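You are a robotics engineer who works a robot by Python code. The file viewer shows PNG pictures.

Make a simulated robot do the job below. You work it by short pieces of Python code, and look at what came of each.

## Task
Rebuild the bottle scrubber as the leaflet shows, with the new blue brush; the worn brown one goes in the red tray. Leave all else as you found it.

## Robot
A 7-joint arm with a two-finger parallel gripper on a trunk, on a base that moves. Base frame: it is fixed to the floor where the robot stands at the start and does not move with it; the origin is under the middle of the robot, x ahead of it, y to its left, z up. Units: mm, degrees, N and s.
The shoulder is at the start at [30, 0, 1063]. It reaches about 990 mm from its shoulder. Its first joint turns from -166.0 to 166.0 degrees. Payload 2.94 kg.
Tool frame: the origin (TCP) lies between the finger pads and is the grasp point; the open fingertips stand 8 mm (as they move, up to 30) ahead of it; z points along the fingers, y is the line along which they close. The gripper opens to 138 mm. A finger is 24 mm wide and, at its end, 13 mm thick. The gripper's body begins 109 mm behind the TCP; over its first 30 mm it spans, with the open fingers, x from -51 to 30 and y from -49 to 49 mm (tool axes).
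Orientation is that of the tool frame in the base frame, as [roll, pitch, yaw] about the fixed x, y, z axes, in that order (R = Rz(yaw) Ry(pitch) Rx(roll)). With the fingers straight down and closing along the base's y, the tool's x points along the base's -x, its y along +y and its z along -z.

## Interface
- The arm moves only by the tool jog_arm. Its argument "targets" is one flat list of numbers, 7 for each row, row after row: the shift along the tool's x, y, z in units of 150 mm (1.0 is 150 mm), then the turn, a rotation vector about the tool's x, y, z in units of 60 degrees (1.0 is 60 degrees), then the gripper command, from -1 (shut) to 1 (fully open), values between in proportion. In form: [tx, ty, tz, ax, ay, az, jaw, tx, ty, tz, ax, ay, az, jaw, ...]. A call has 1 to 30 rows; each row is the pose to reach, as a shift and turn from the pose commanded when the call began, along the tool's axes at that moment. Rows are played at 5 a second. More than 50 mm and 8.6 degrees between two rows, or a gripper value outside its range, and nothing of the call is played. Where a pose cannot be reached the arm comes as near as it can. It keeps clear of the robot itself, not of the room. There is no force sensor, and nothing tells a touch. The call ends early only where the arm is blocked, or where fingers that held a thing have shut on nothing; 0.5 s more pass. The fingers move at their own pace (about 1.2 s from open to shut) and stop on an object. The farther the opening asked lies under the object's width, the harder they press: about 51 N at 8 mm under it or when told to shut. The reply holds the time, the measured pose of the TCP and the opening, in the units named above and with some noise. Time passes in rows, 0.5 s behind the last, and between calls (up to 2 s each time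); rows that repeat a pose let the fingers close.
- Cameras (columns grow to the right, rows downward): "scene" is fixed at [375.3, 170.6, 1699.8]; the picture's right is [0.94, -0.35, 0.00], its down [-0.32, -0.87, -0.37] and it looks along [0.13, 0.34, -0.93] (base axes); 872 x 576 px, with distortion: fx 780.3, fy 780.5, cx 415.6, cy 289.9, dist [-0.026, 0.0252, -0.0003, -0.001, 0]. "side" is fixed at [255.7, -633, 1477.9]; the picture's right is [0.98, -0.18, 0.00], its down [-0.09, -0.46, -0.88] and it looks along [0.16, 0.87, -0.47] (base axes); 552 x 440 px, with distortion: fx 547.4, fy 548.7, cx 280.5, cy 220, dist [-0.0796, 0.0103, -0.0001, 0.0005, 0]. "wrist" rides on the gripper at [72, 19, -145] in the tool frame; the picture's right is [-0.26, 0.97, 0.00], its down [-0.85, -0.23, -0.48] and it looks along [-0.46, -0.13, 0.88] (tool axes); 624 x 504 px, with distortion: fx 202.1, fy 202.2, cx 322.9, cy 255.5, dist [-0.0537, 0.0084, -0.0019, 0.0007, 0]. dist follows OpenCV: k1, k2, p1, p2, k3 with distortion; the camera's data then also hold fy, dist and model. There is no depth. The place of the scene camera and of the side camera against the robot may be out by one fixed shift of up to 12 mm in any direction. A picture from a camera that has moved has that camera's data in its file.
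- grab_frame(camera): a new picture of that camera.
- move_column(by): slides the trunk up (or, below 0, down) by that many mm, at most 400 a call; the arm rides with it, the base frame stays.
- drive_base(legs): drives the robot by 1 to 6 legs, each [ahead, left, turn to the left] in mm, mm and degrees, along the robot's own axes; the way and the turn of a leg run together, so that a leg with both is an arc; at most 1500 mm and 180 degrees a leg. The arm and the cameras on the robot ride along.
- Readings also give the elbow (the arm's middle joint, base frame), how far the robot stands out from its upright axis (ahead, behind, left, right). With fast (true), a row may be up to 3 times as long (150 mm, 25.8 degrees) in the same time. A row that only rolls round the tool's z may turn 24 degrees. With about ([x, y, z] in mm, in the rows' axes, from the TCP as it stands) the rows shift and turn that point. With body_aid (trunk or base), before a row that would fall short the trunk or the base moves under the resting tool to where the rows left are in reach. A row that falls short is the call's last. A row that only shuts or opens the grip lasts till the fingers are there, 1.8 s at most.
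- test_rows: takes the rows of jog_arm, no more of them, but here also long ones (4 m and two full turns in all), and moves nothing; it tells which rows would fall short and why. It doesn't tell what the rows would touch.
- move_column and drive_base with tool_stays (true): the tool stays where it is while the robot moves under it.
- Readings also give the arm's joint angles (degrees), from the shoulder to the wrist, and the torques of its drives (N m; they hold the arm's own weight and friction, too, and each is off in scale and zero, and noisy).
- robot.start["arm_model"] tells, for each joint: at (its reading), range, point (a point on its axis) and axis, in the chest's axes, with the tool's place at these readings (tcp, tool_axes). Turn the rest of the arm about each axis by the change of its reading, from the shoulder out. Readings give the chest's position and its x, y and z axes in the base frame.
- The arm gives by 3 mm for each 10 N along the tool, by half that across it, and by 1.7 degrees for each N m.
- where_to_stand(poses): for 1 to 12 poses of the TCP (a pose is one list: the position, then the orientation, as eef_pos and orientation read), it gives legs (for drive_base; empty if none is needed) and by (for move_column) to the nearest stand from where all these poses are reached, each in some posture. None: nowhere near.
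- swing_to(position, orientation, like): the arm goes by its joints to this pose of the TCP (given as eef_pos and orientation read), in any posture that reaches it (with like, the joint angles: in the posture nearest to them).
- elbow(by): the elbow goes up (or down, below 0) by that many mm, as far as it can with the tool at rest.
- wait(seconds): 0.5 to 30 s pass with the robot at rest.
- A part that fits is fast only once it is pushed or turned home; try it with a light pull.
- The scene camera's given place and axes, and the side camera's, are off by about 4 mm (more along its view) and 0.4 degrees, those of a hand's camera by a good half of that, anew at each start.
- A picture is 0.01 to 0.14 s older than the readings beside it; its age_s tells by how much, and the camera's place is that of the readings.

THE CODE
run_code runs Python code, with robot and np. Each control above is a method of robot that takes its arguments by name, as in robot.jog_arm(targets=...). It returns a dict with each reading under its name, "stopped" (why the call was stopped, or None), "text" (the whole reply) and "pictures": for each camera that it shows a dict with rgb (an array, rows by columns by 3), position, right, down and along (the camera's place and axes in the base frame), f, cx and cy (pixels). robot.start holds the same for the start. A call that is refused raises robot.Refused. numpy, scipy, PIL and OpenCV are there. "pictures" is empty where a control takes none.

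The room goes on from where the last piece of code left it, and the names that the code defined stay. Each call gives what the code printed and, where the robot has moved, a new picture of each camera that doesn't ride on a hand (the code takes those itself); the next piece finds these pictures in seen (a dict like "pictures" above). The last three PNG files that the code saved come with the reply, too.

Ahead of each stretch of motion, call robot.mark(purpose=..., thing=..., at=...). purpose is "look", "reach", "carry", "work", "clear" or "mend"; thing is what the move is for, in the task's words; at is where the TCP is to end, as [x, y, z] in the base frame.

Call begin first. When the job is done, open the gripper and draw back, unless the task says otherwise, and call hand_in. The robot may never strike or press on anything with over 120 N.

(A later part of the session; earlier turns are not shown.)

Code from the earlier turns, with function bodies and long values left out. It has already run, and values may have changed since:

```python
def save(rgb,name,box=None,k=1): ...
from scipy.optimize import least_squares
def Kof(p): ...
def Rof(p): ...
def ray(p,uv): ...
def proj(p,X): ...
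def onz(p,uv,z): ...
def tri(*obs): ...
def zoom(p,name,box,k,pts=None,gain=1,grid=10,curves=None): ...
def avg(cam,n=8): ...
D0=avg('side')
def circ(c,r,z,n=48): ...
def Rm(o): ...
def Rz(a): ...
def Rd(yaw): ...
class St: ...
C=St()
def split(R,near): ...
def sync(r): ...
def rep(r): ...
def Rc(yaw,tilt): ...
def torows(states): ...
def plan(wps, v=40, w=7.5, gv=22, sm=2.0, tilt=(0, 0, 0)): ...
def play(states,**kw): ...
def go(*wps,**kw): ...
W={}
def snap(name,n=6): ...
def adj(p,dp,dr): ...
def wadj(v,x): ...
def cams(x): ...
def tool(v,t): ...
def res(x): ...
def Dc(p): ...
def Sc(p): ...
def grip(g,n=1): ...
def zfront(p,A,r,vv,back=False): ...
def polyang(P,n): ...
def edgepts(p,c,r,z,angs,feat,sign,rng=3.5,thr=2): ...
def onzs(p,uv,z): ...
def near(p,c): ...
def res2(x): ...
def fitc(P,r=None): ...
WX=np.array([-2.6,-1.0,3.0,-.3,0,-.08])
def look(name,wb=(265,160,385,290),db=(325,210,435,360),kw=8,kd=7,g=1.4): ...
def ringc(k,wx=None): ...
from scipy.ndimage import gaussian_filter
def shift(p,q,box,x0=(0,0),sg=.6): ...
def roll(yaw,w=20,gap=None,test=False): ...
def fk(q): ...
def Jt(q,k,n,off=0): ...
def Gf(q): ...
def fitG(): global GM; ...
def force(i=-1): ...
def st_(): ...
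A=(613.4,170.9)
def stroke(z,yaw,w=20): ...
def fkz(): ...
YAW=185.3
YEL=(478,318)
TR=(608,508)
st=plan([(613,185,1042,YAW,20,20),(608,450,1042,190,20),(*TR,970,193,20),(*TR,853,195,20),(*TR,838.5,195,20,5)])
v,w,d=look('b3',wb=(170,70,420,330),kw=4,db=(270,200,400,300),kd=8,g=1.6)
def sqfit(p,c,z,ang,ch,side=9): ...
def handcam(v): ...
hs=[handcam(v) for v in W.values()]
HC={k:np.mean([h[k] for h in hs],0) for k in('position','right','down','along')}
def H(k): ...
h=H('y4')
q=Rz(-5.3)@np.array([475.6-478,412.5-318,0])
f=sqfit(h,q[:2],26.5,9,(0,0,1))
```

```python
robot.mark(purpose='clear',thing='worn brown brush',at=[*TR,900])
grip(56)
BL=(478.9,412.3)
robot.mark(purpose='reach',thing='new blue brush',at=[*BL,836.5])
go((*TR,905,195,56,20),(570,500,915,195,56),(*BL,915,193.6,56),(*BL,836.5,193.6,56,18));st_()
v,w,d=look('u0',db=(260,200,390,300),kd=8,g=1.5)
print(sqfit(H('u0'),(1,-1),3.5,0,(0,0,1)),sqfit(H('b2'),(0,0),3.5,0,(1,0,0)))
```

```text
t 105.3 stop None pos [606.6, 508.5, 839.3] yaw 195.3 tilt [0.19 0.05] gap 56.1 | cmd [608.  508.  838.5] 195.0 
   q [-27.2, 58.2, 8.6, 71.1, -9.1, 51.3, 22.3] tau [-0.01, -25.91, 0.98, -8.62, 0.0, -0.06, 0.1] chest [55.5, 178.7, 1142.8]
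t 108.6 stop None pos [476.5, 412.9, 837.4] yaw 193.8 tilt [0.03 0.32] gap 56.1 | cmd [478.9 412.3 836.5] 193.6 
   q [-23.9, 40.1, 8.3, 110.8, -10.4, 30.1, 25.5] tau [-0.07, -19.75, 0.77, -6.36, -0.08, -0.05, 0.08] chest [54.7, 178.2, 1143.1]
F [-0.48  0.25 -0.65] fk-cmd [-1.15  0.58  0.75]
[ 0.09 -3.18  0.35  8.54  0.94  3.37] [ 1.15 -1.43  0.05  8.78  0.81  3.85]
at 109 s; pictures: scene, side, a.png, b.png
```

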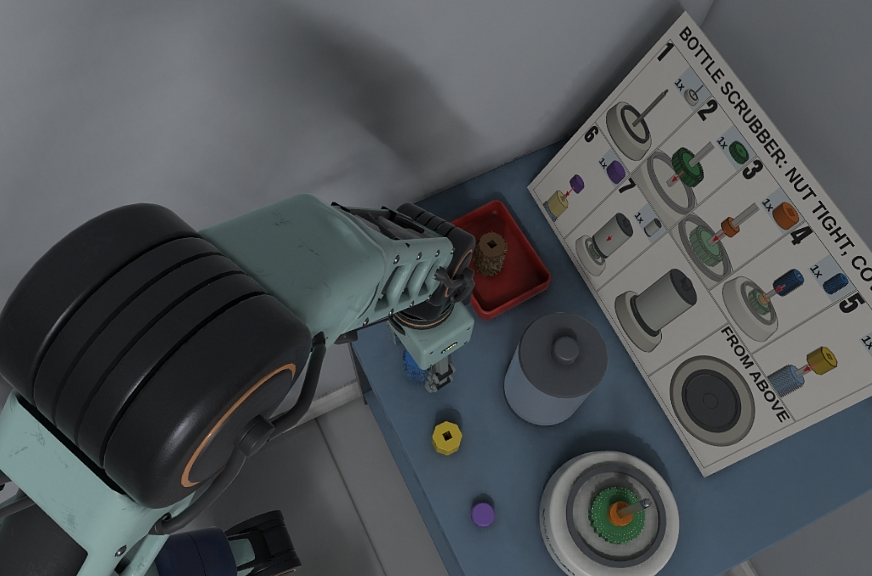

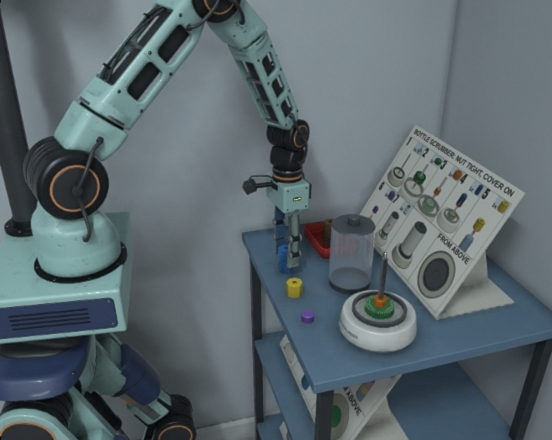

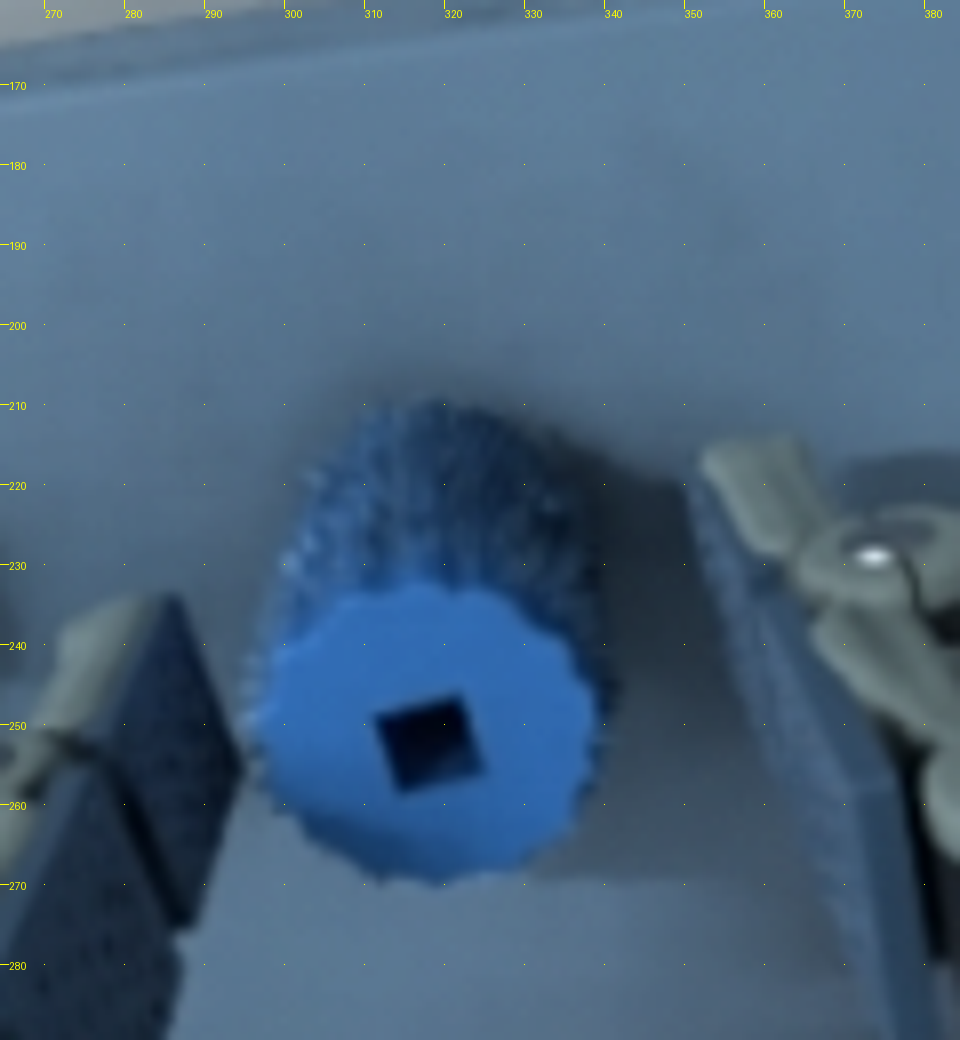

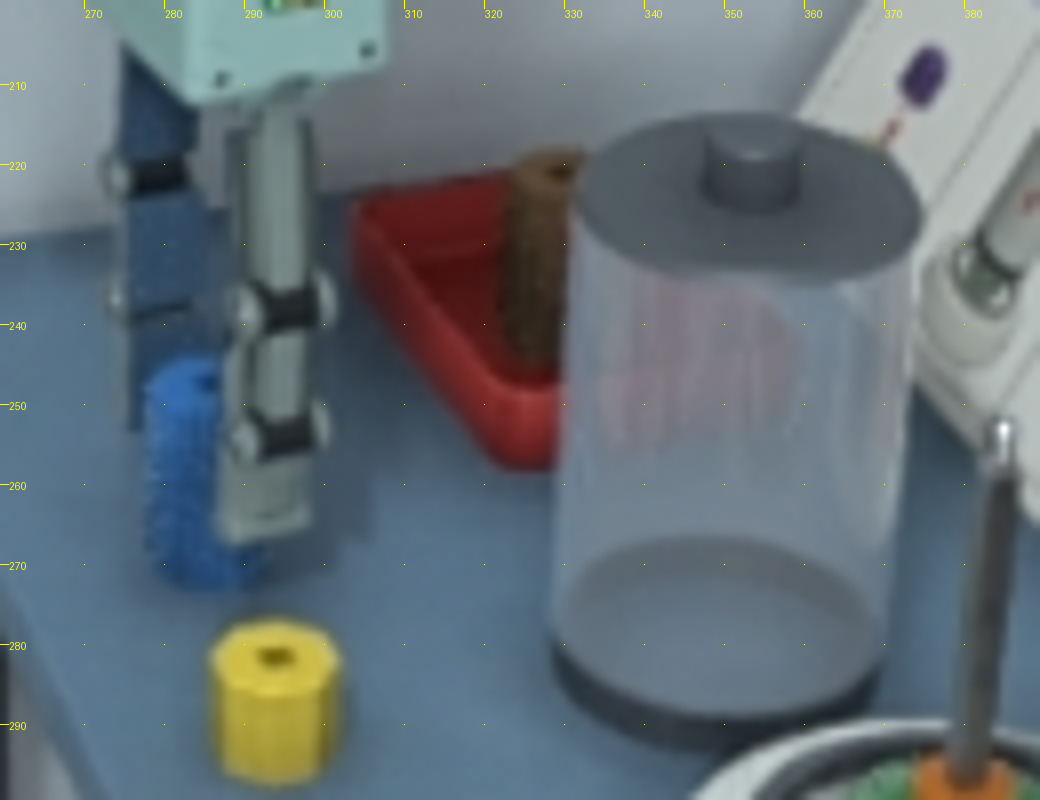

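```python
BL=tuple(np.array(BL)+Rz(13.6)[:2,:2]@[-.9,-1.75])
robot.mark(purpose='reach',thing='new blue brush',at=[*BL,836.3])
go((*BL,836.3,193.8,46),(*BL,836.3,193.8,20),gv=9,sm=1);st_()
v,w,d=look('u1',db=(260,200,390,300),kd=8,g=1.5)
print(sqfit(H('u1'),(1,-1),3.5,0,(0,0,1)))
```

```text
t 110.0 stop None pos [476.9, 411.0, 837.0] yaw 193.8 tilt [0.03 0.32] gap 35.5 | cmd [478.44 410.39 836.3 ] 193.8 
   q [-23.7, 40.0, 8.3, 111.2, -10.5, 29.8, 25.4] tau [-0.18, -19.89, 0.72, -6.04, -0.07, 0.02, 0.09] chest [54.7, 178.2, 1143.1]
F [-0.23  0.37 -0.91] fk-cmd [-1.58  0.21  0.35]
[ 1.45 -1.26  1.56  8.62  0.95  7.23]
at 110 s; pictures: scene, side, a.png, b.png
```

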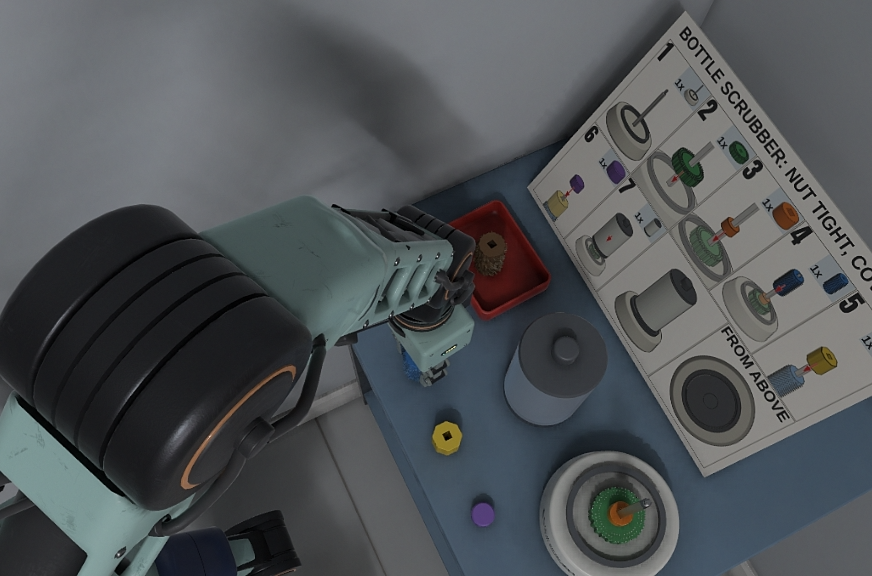

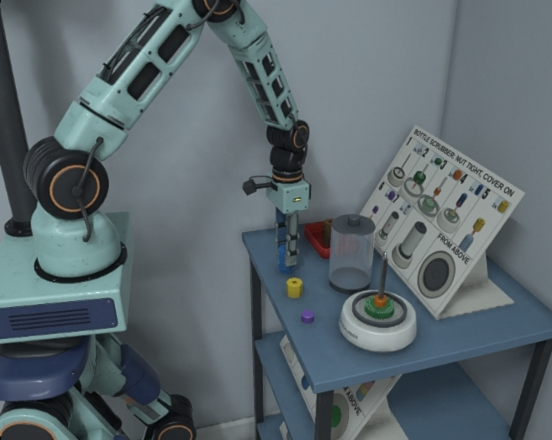

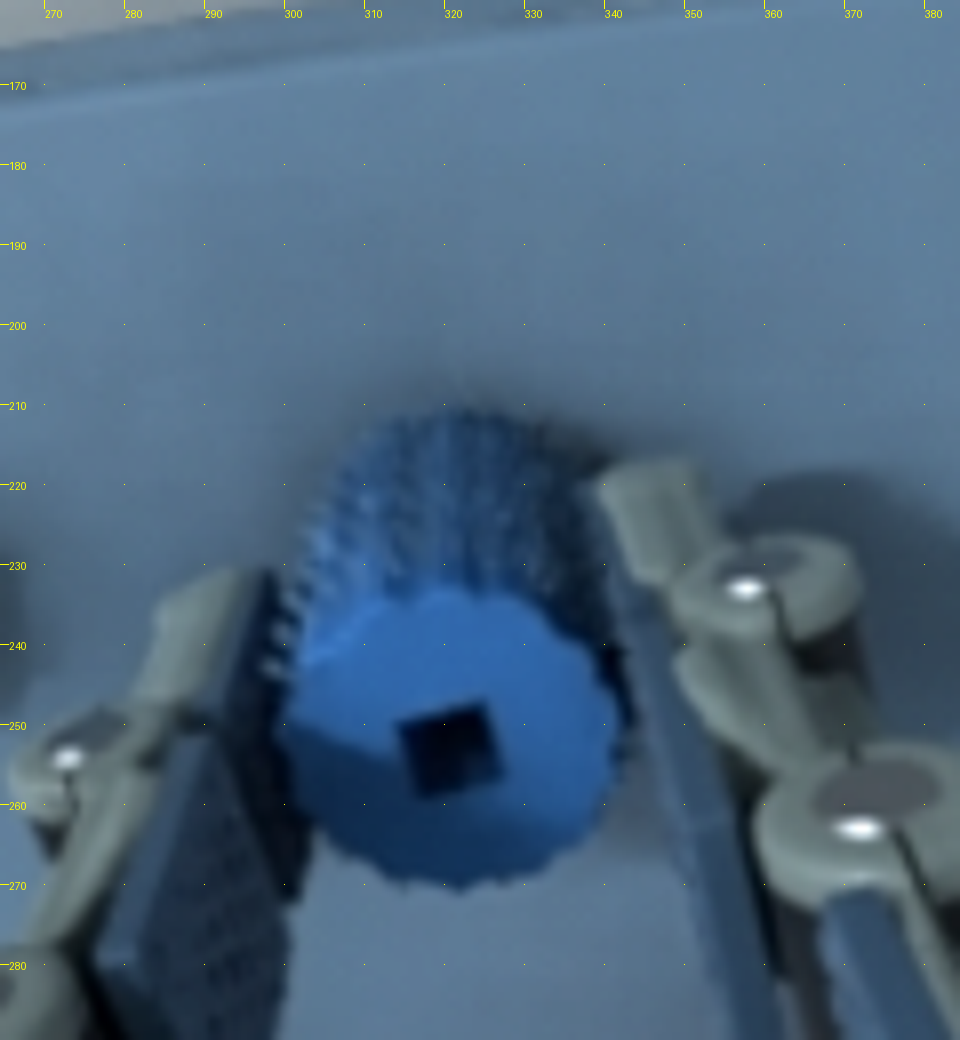

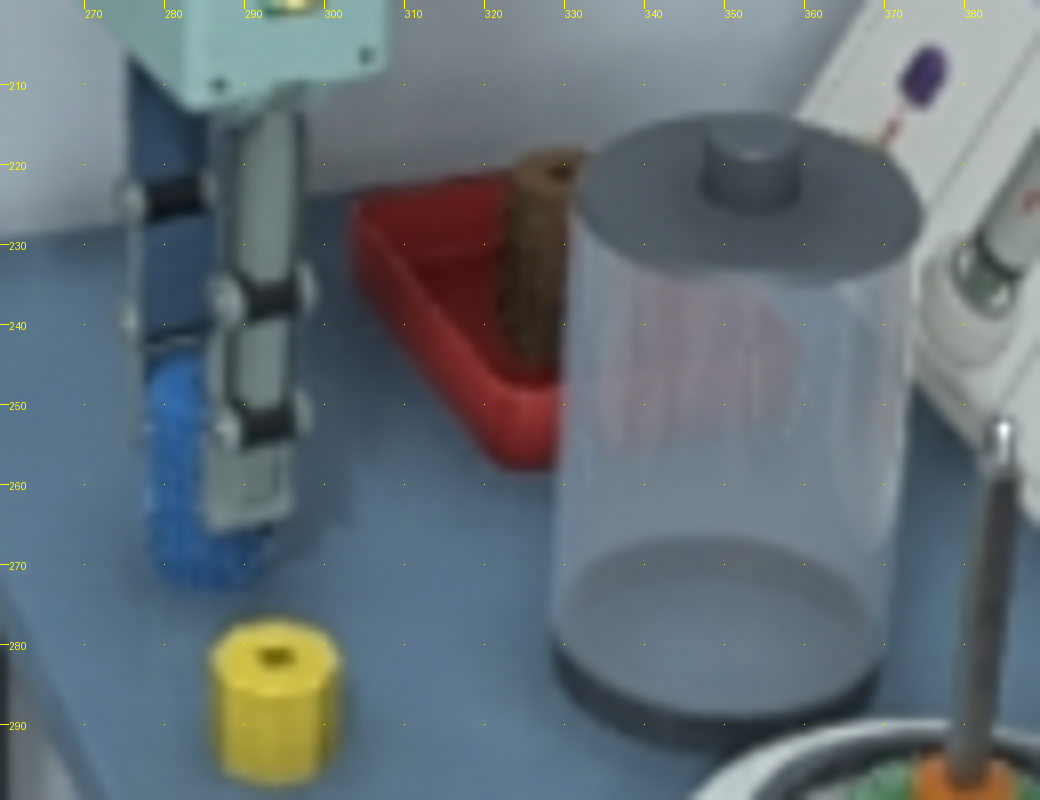

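```python
robot.mark(purpose='carry',thing='new blue brush',at=[*A,1022])
go((*BL,880,193,20,22),(480,385,990,190,20),(515,305,1042,188,20),(*A,1042,YAW,20),(*A,1022,YAW,20,10));st_()
v,w,d=look('u2',db=(345,205,425,325),kd=9,g=1.6)
print(sqfit(H('u2'),(1,-1),3.5,0,(0,0,1)))
print('side finger',shift(W['b2']['d'],v['d'],(388,205,404,238)),'side body',shift(W['b2']['d'],v['d'],(375,125,425,168)),'wrist base',shift(W['b2']['w'],v['w'],(280,150,365,206)))
```

```text
t 113.5 stop None pos [612.3, 170.9, 1022.0] yaw 185.6 tilt [-0.23  0.28] gap 35.5 | cmd [ 613.4  170.9 1022. ] 185.3 
   q [3.1, 29.8, 3.2, 90.0, -1.9, 60.5, -5.1] tau [0.27, -20.56, 0.23, -9.98, 0.0, -0.02, 0.04] chest [54.8, 178.2, 1143.1]
F [-0.12  0.1  -0.89] fk-cmd [-0.39  0.91  0.01]
[ 1.43 -1.26  0.96  8.63  0.97  7.19]
side finger (array([-0.1 ,  0.44]), np.float64(4.4695297734540045)) side body (array([0.2 , 0.53]), np.float64(3.819193440794275)) wrist base (array([0.11, 0.73]), np.float64(2.3332139938628167))
at 114 s; pictures: scene, side, a.png, b.png
```

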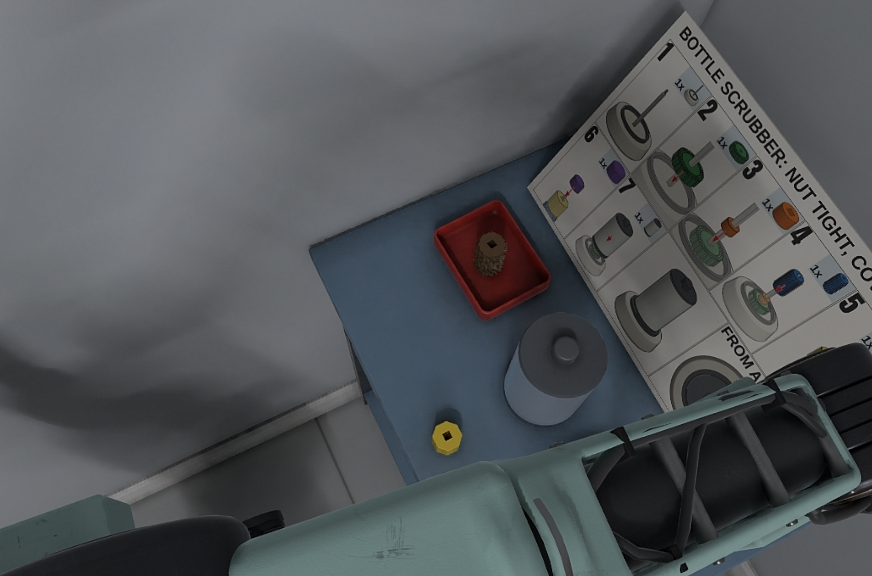

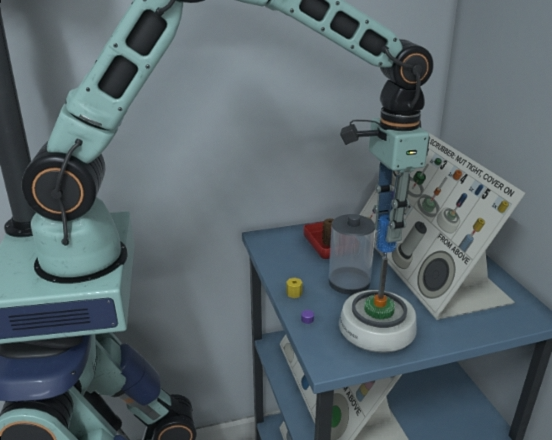

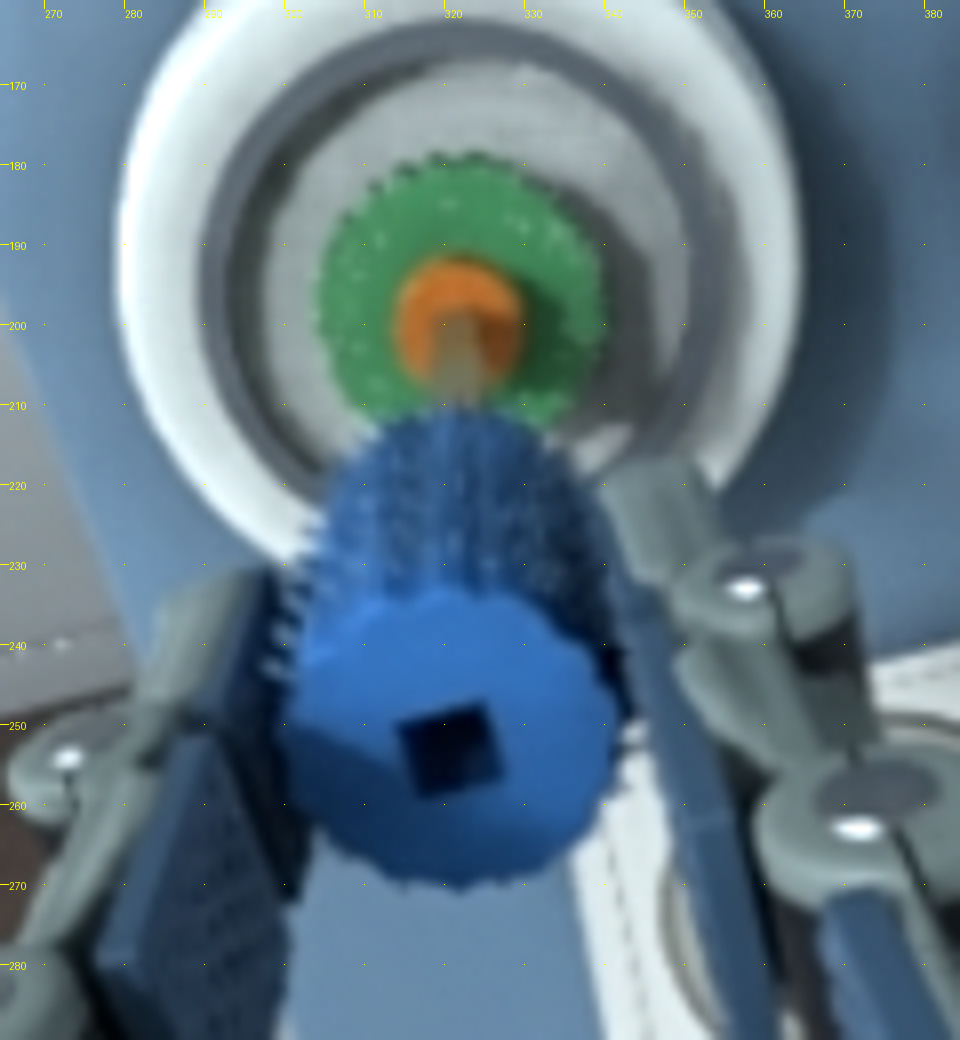

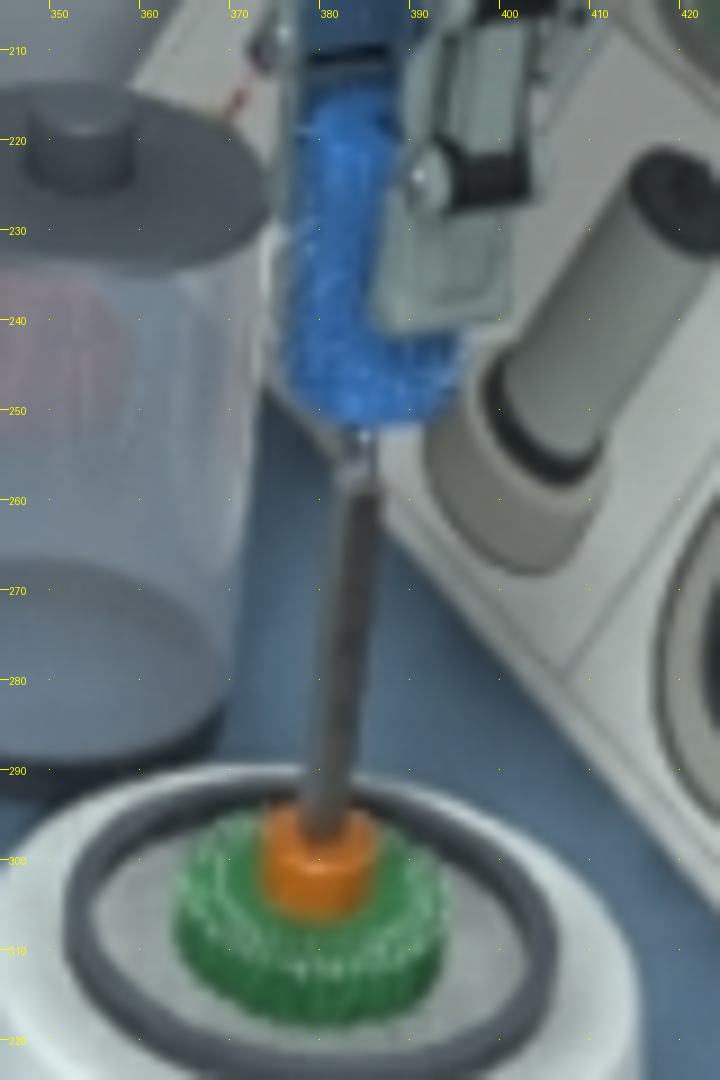

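```python
robot.mark(purpose='work',thing='new blue brush',at=[*A,911])
go((*A,995,184.8,20),v=5);st_()
v,w,d=look('u3',db=(345,205,425,325),kd=9,g=1.6)
print(sqfit(H('u3'),(1,-1),3.5,0,(0,0,1)))
```

```text
t 115.5 stop None pos [612.7, 171.3, 995.0] yaw 185.1 tilt [-0.04  0.4 ] gap 35.5 | cmd [613.4 170.9 995. ] 184.8 
   q [3.0, 31.7, 3.0, 91.6, -2.0, 57.0, -4.6] tau [-0.14, -20.61, 0.57, -9.18, -0.07, -0.07, 0.06] chest [54.7, 178.2, 1143.1]
F [-0.25  0.05  0.15] fk-cmd [-0.11  0.35  0.6 ]
[ 1.45 -1.3   0.15  8.64  0.99  7.29]
at 116 s; pictures: scene, side, a.png, b.png
```

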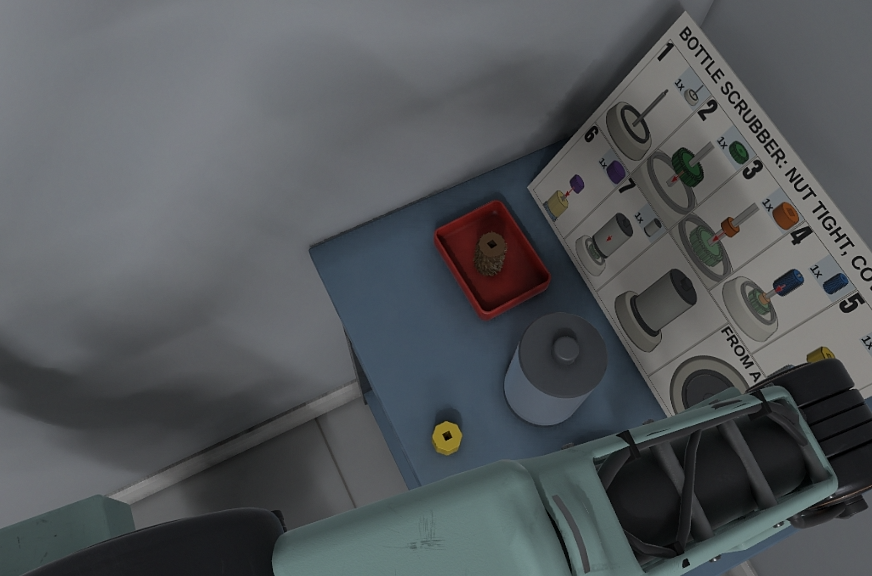

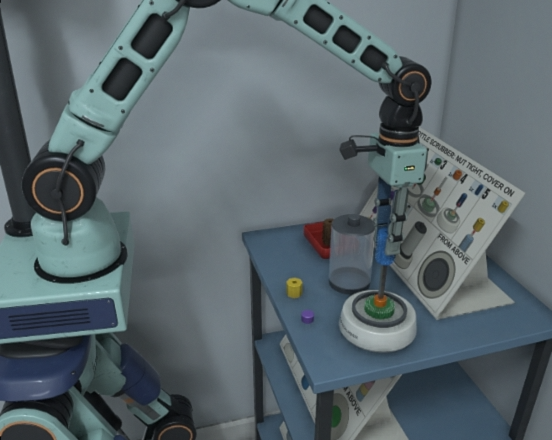

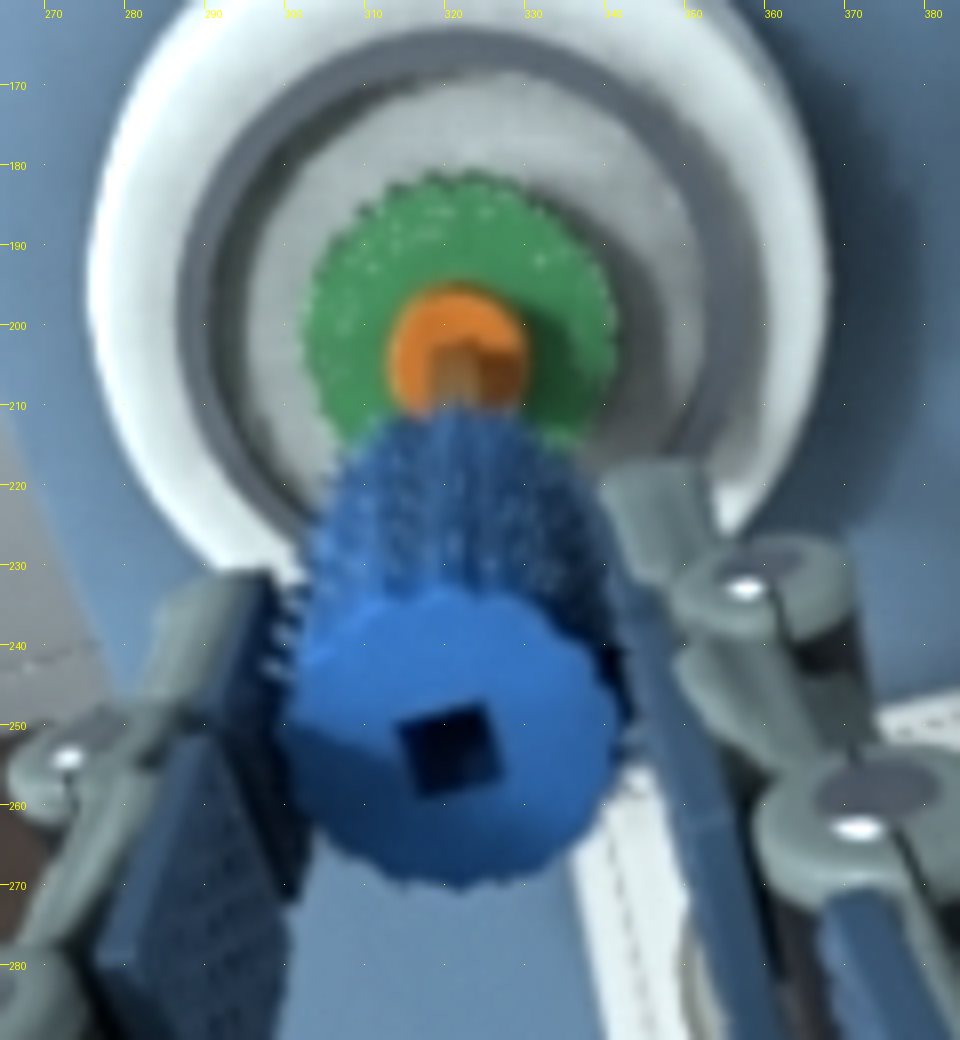

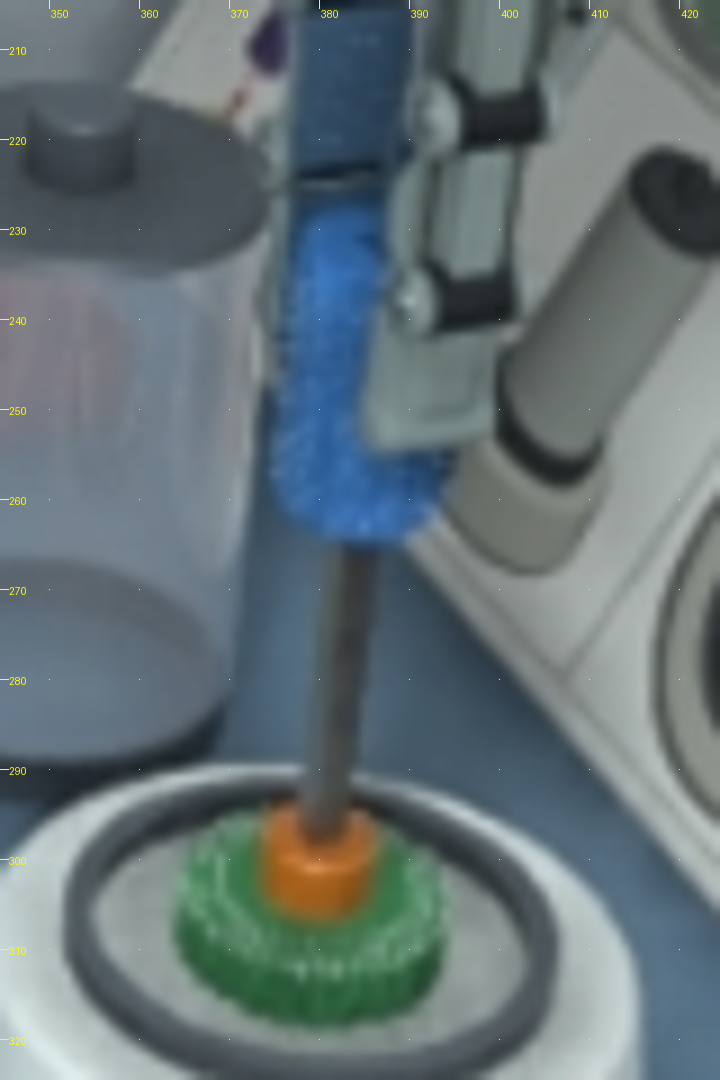

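```python
go((*A,920,185,20,11),(*A,910,185,20,4));st_()
v,w,d=look('u4',db=(350,240,420,320),kd=12,g=1.6)
print('stud',shift(W['b1']['w'],v['w'],(311,270,329,290)),'finger',shift(W['b1']['d'],v['d'],(386,255,399,284)))
```

```text
t 118.1 stop None pos [614.3, 171.4, 911.8] yaw 185.1 tilt [-0.03  0.3 ] gap 35.5 | cmd [613.4 170.9 910. ] 185.0 
   q [2.7, 39.0, 2.6, 94.8, -2.4, 46.5, -4.2] tau [0.58, -19.68, 0.26, -7.61, -0.02, -0.04, 0.03] chest [54.5, 178.2, 1143.2]
F [-0.17  0.23  3.  ] fk-cmd [-0.21  0.47  1.51]
stud (array([0.54, 1.08]), np.float64(4.927647016383262)) finger (array([-0.41,  0.3 ]), np.float64(2.3580738444465377))
at 118 s; pictures: scene, side, a.png, b.png
```

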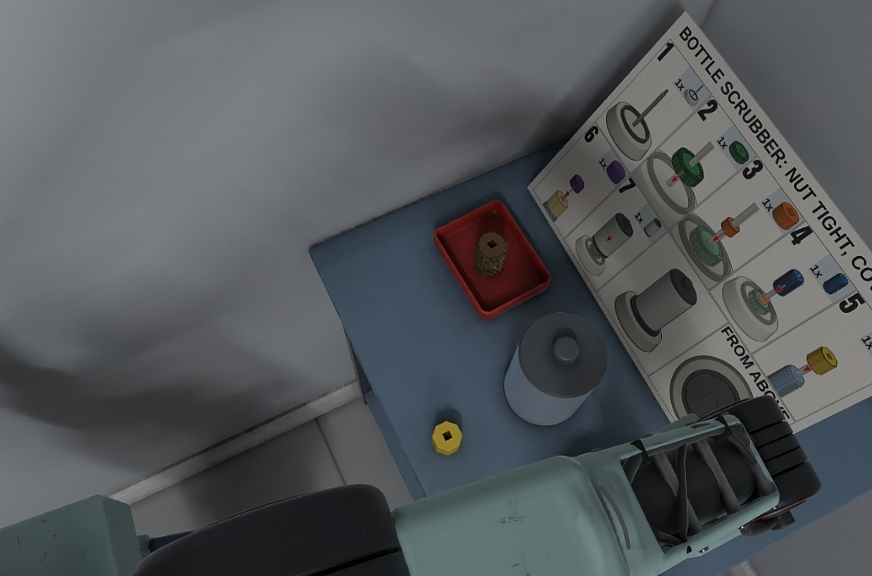

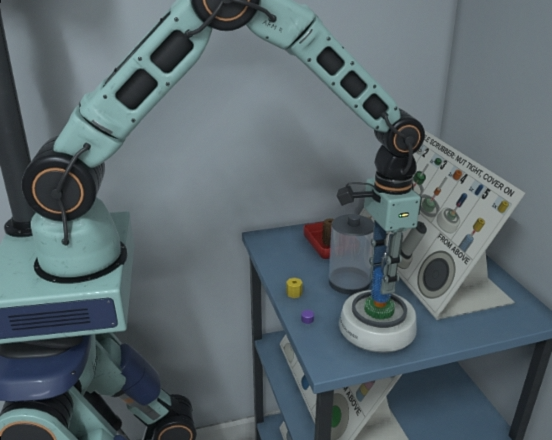

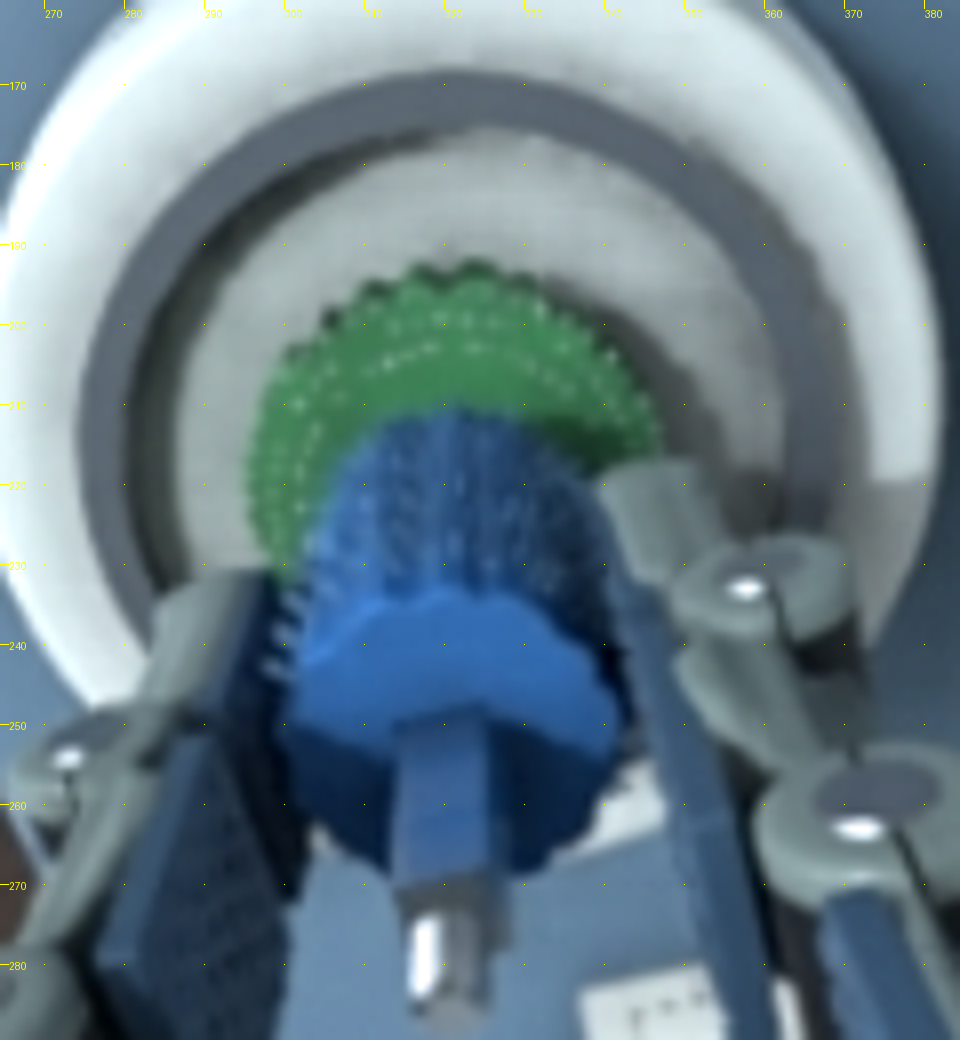

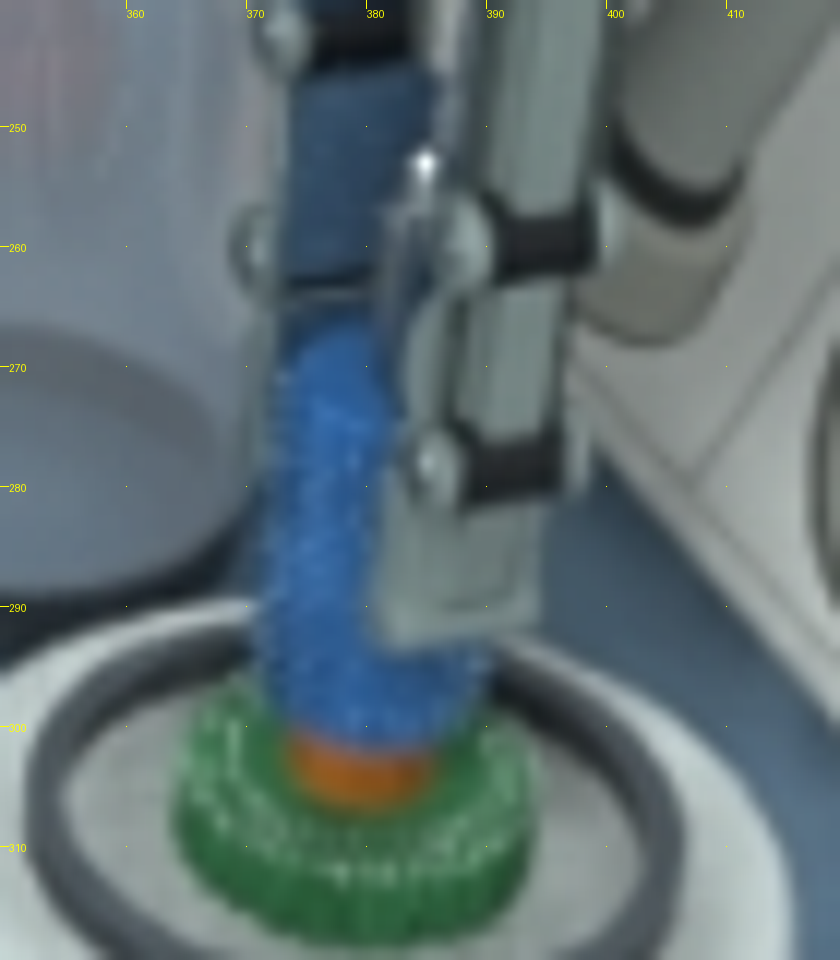

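```python
robot.mark(purpose='clear',thing='new blue brush',at=[*A,1008])
grip(54)
robot.mark(purpose='reach',thing='yellow piece',at=[478.2,318,814.3])
go((*A,1010,YAW,54,25),(495,285,1010,YAW,54),(478.2,318,930,YAW,52),(478.2,318,860,YAW,52),(478.2,318,814.3,YAW,50,18));st_()
v,w,d=look('y5',db=(270,235,400,335),kd=8)
print(sqfit(H('y5'),(1,-1),-4.5,0,(1,0,0)),sqfit(H('y2'),(1,-1),-4.5,0,(1,0,0)))
```

```text
t 119.0 stop None pos [612.8, 170.9, 911.6] yaw 185.1 tilt [-0.03  0.3 ] gap 53.9 | cmd [613.4 170.9 910. ] 185.0 
   q [2.7, 39.1, 2.6, 94.9, -2.4, 46.3, -4.2] tau [-0.08, -22.25, 0.3, -7.84, -0.07, -0.03, 0.08] chest [54.7, 178.2, 1143.1]
t 122.8 stop None pos [477.1, 318.2, 815.5] yaw 185.1 tilt [0.19 0.12] gap 51.0 | cmd [478.2 318.  814.3] 185.3 
   q [-15.9, 39.5, 4.0, 118.9, -6.3, 21.9, 19.7] tau [-0.52, -18.96, 0.01, -4.47, -0.09, -0.05, 0.1] chest [54.7, 178.2, 1143.1]
F [-0.29  0.42 -0.54] fk-cmd [-1.38 -0.24  0.03]
[ 0.66 -1.33  1.24  8.51  0.8   5.41] [ 1.68 -1.42  0.25  8.76  0.79  7.07]
at 123 s; pictures: scene, side, a.png, b.png
```

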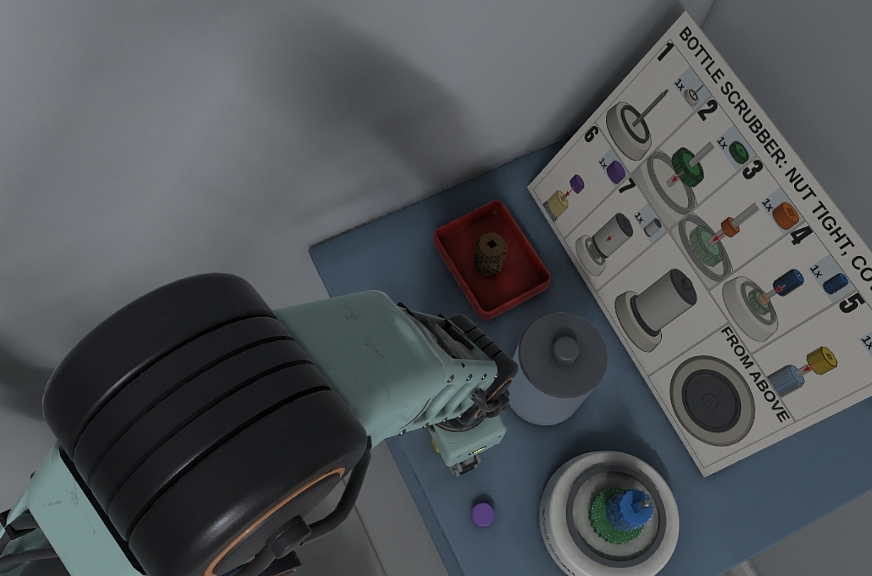

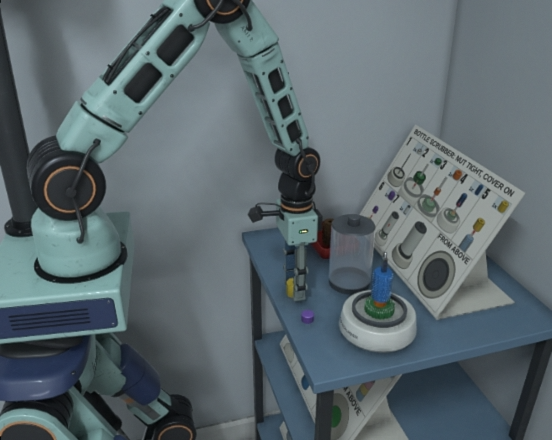

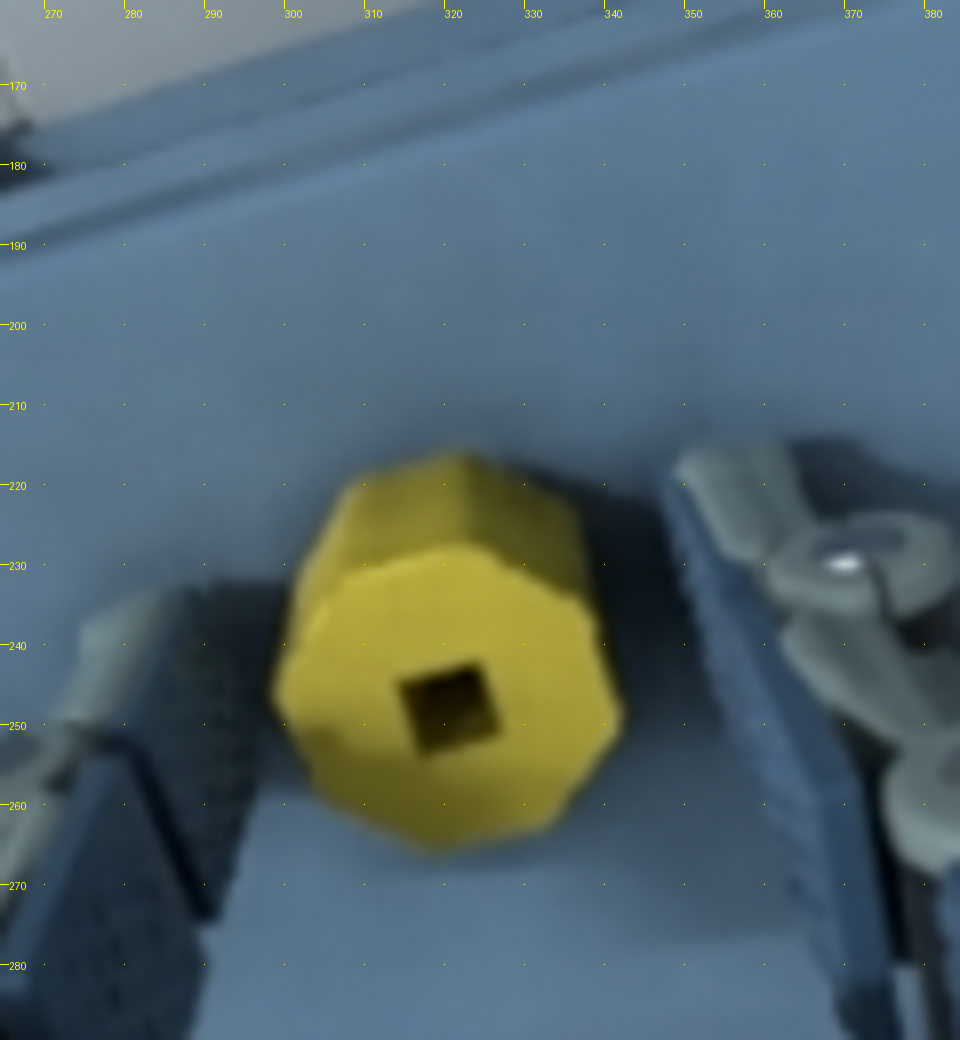

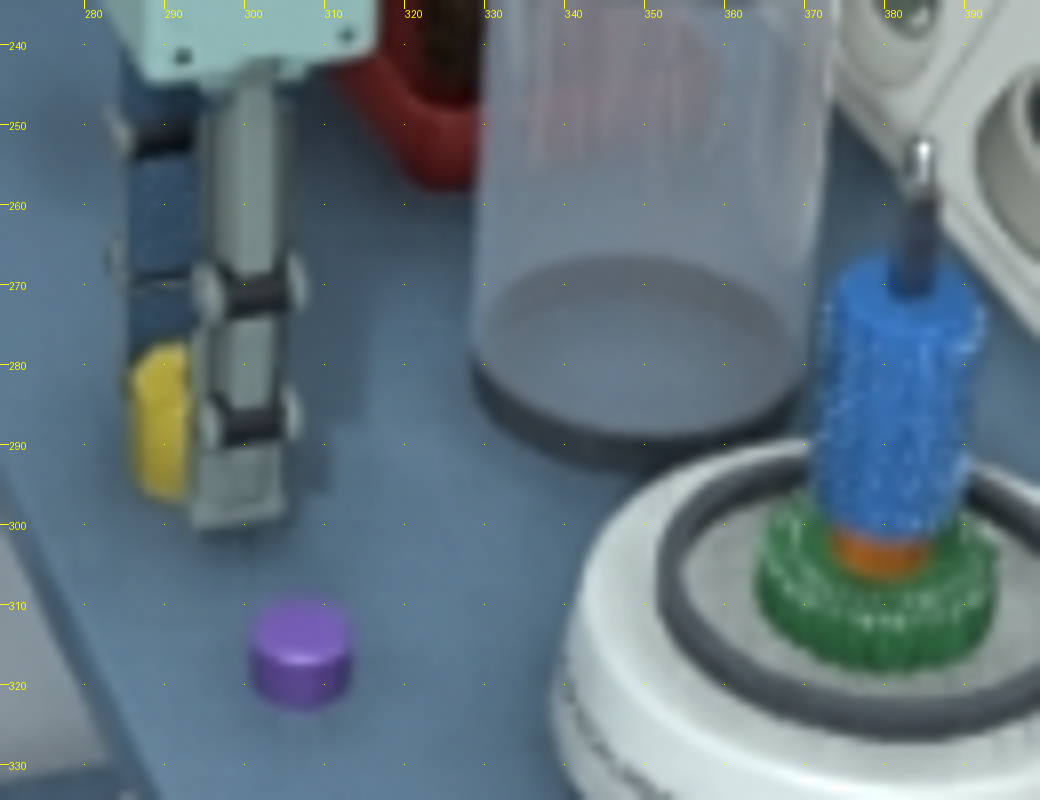

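```python
go((477.5,318,814.2,YAW,42),(477.5,318,814.2,YAW,20),gv=10,sm=1)
snap('y6');print(sqfit(H('y6'),(1,-1),-4.5,0,(1,0,0)))
assert 31<C.last['finger_gap']<35
robot.mark(purpose='carry',thing='yellow piece',at=[*A,1005])
go((477.5,318,850,YAW,20,22),(480,312,960,YAW,20),(520,265,1020,YAW,20),(*A,1020,YAW,20),(*A,1005,YAW,20,10));st_()
v,w,d=look('y7',db=(350,210,420,290),kd=12)
print(sqfit(H('y7'),(1,-1),-4.5,0,(1,0,0)),shift(W['y2']['w'],v['w'],(308,226,334,268)))
print('side finger',shift(W['y2']['d'],v['d'],(387,215,402,246)),'side yel',shift(W['y2']['d'],v['d'],(374,225,384,251)),'wrist base',shift(W['y2']['w'],v['w'],(280,150,365,190)))
```

```text
t 124.6 stop None pos [476.1, 318.3, 815.7] yaw 185.6 tilt [ 0.31 -0.07] gap 33.8 | cmd [477.5 318.  814.2] 185.3 
   q [-16.0, 39.4, 4.1, 119.0, -6.5, 21.7, 19.4] tau [0.04, -18.79, 0.48, -5.09, -0.05, 0.01, 0.06] chest [54.7, 178.2, 1143.1]
[ 2.03 -1.41  0.42  8.88  0.78  5.75]
t 127.7 stop None pos [612.9, 170.8, 1005.9] yaw 185.6 tilt [0.3  0.03] gap 33.8 | cmd [ 613.4  170.9 1005. ] 185.3 
   q [3.0, 30.8, 2.8, 91.3, -1.5, 58.0, -5.4] tau [-0.91, -20.8, 0.34, -9.14, -0.09, -0.07, 0.12] chest [54.7, 178.2, 1143.1]
F [-0.22  0.02 -0.01] fk-cmd [-0.42  0.3   0.5 ]
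[ 1.96 -1.3  -0.08  8.81  0.78  7.66] (array([0.25, 0.22]), np.float64(1.4376144900498402))
side finger (array([0.25, 0.05]), np.float64(2.5836352899278294)) side yel (array([ 0.13, -0.1 ]), np.float64(2.660488408744979)) wrist base (array([-0.83, -0.65]), np.float64(2.3949160964841956))
at 128 s; pictures: scene, side, a.png, b.png
```

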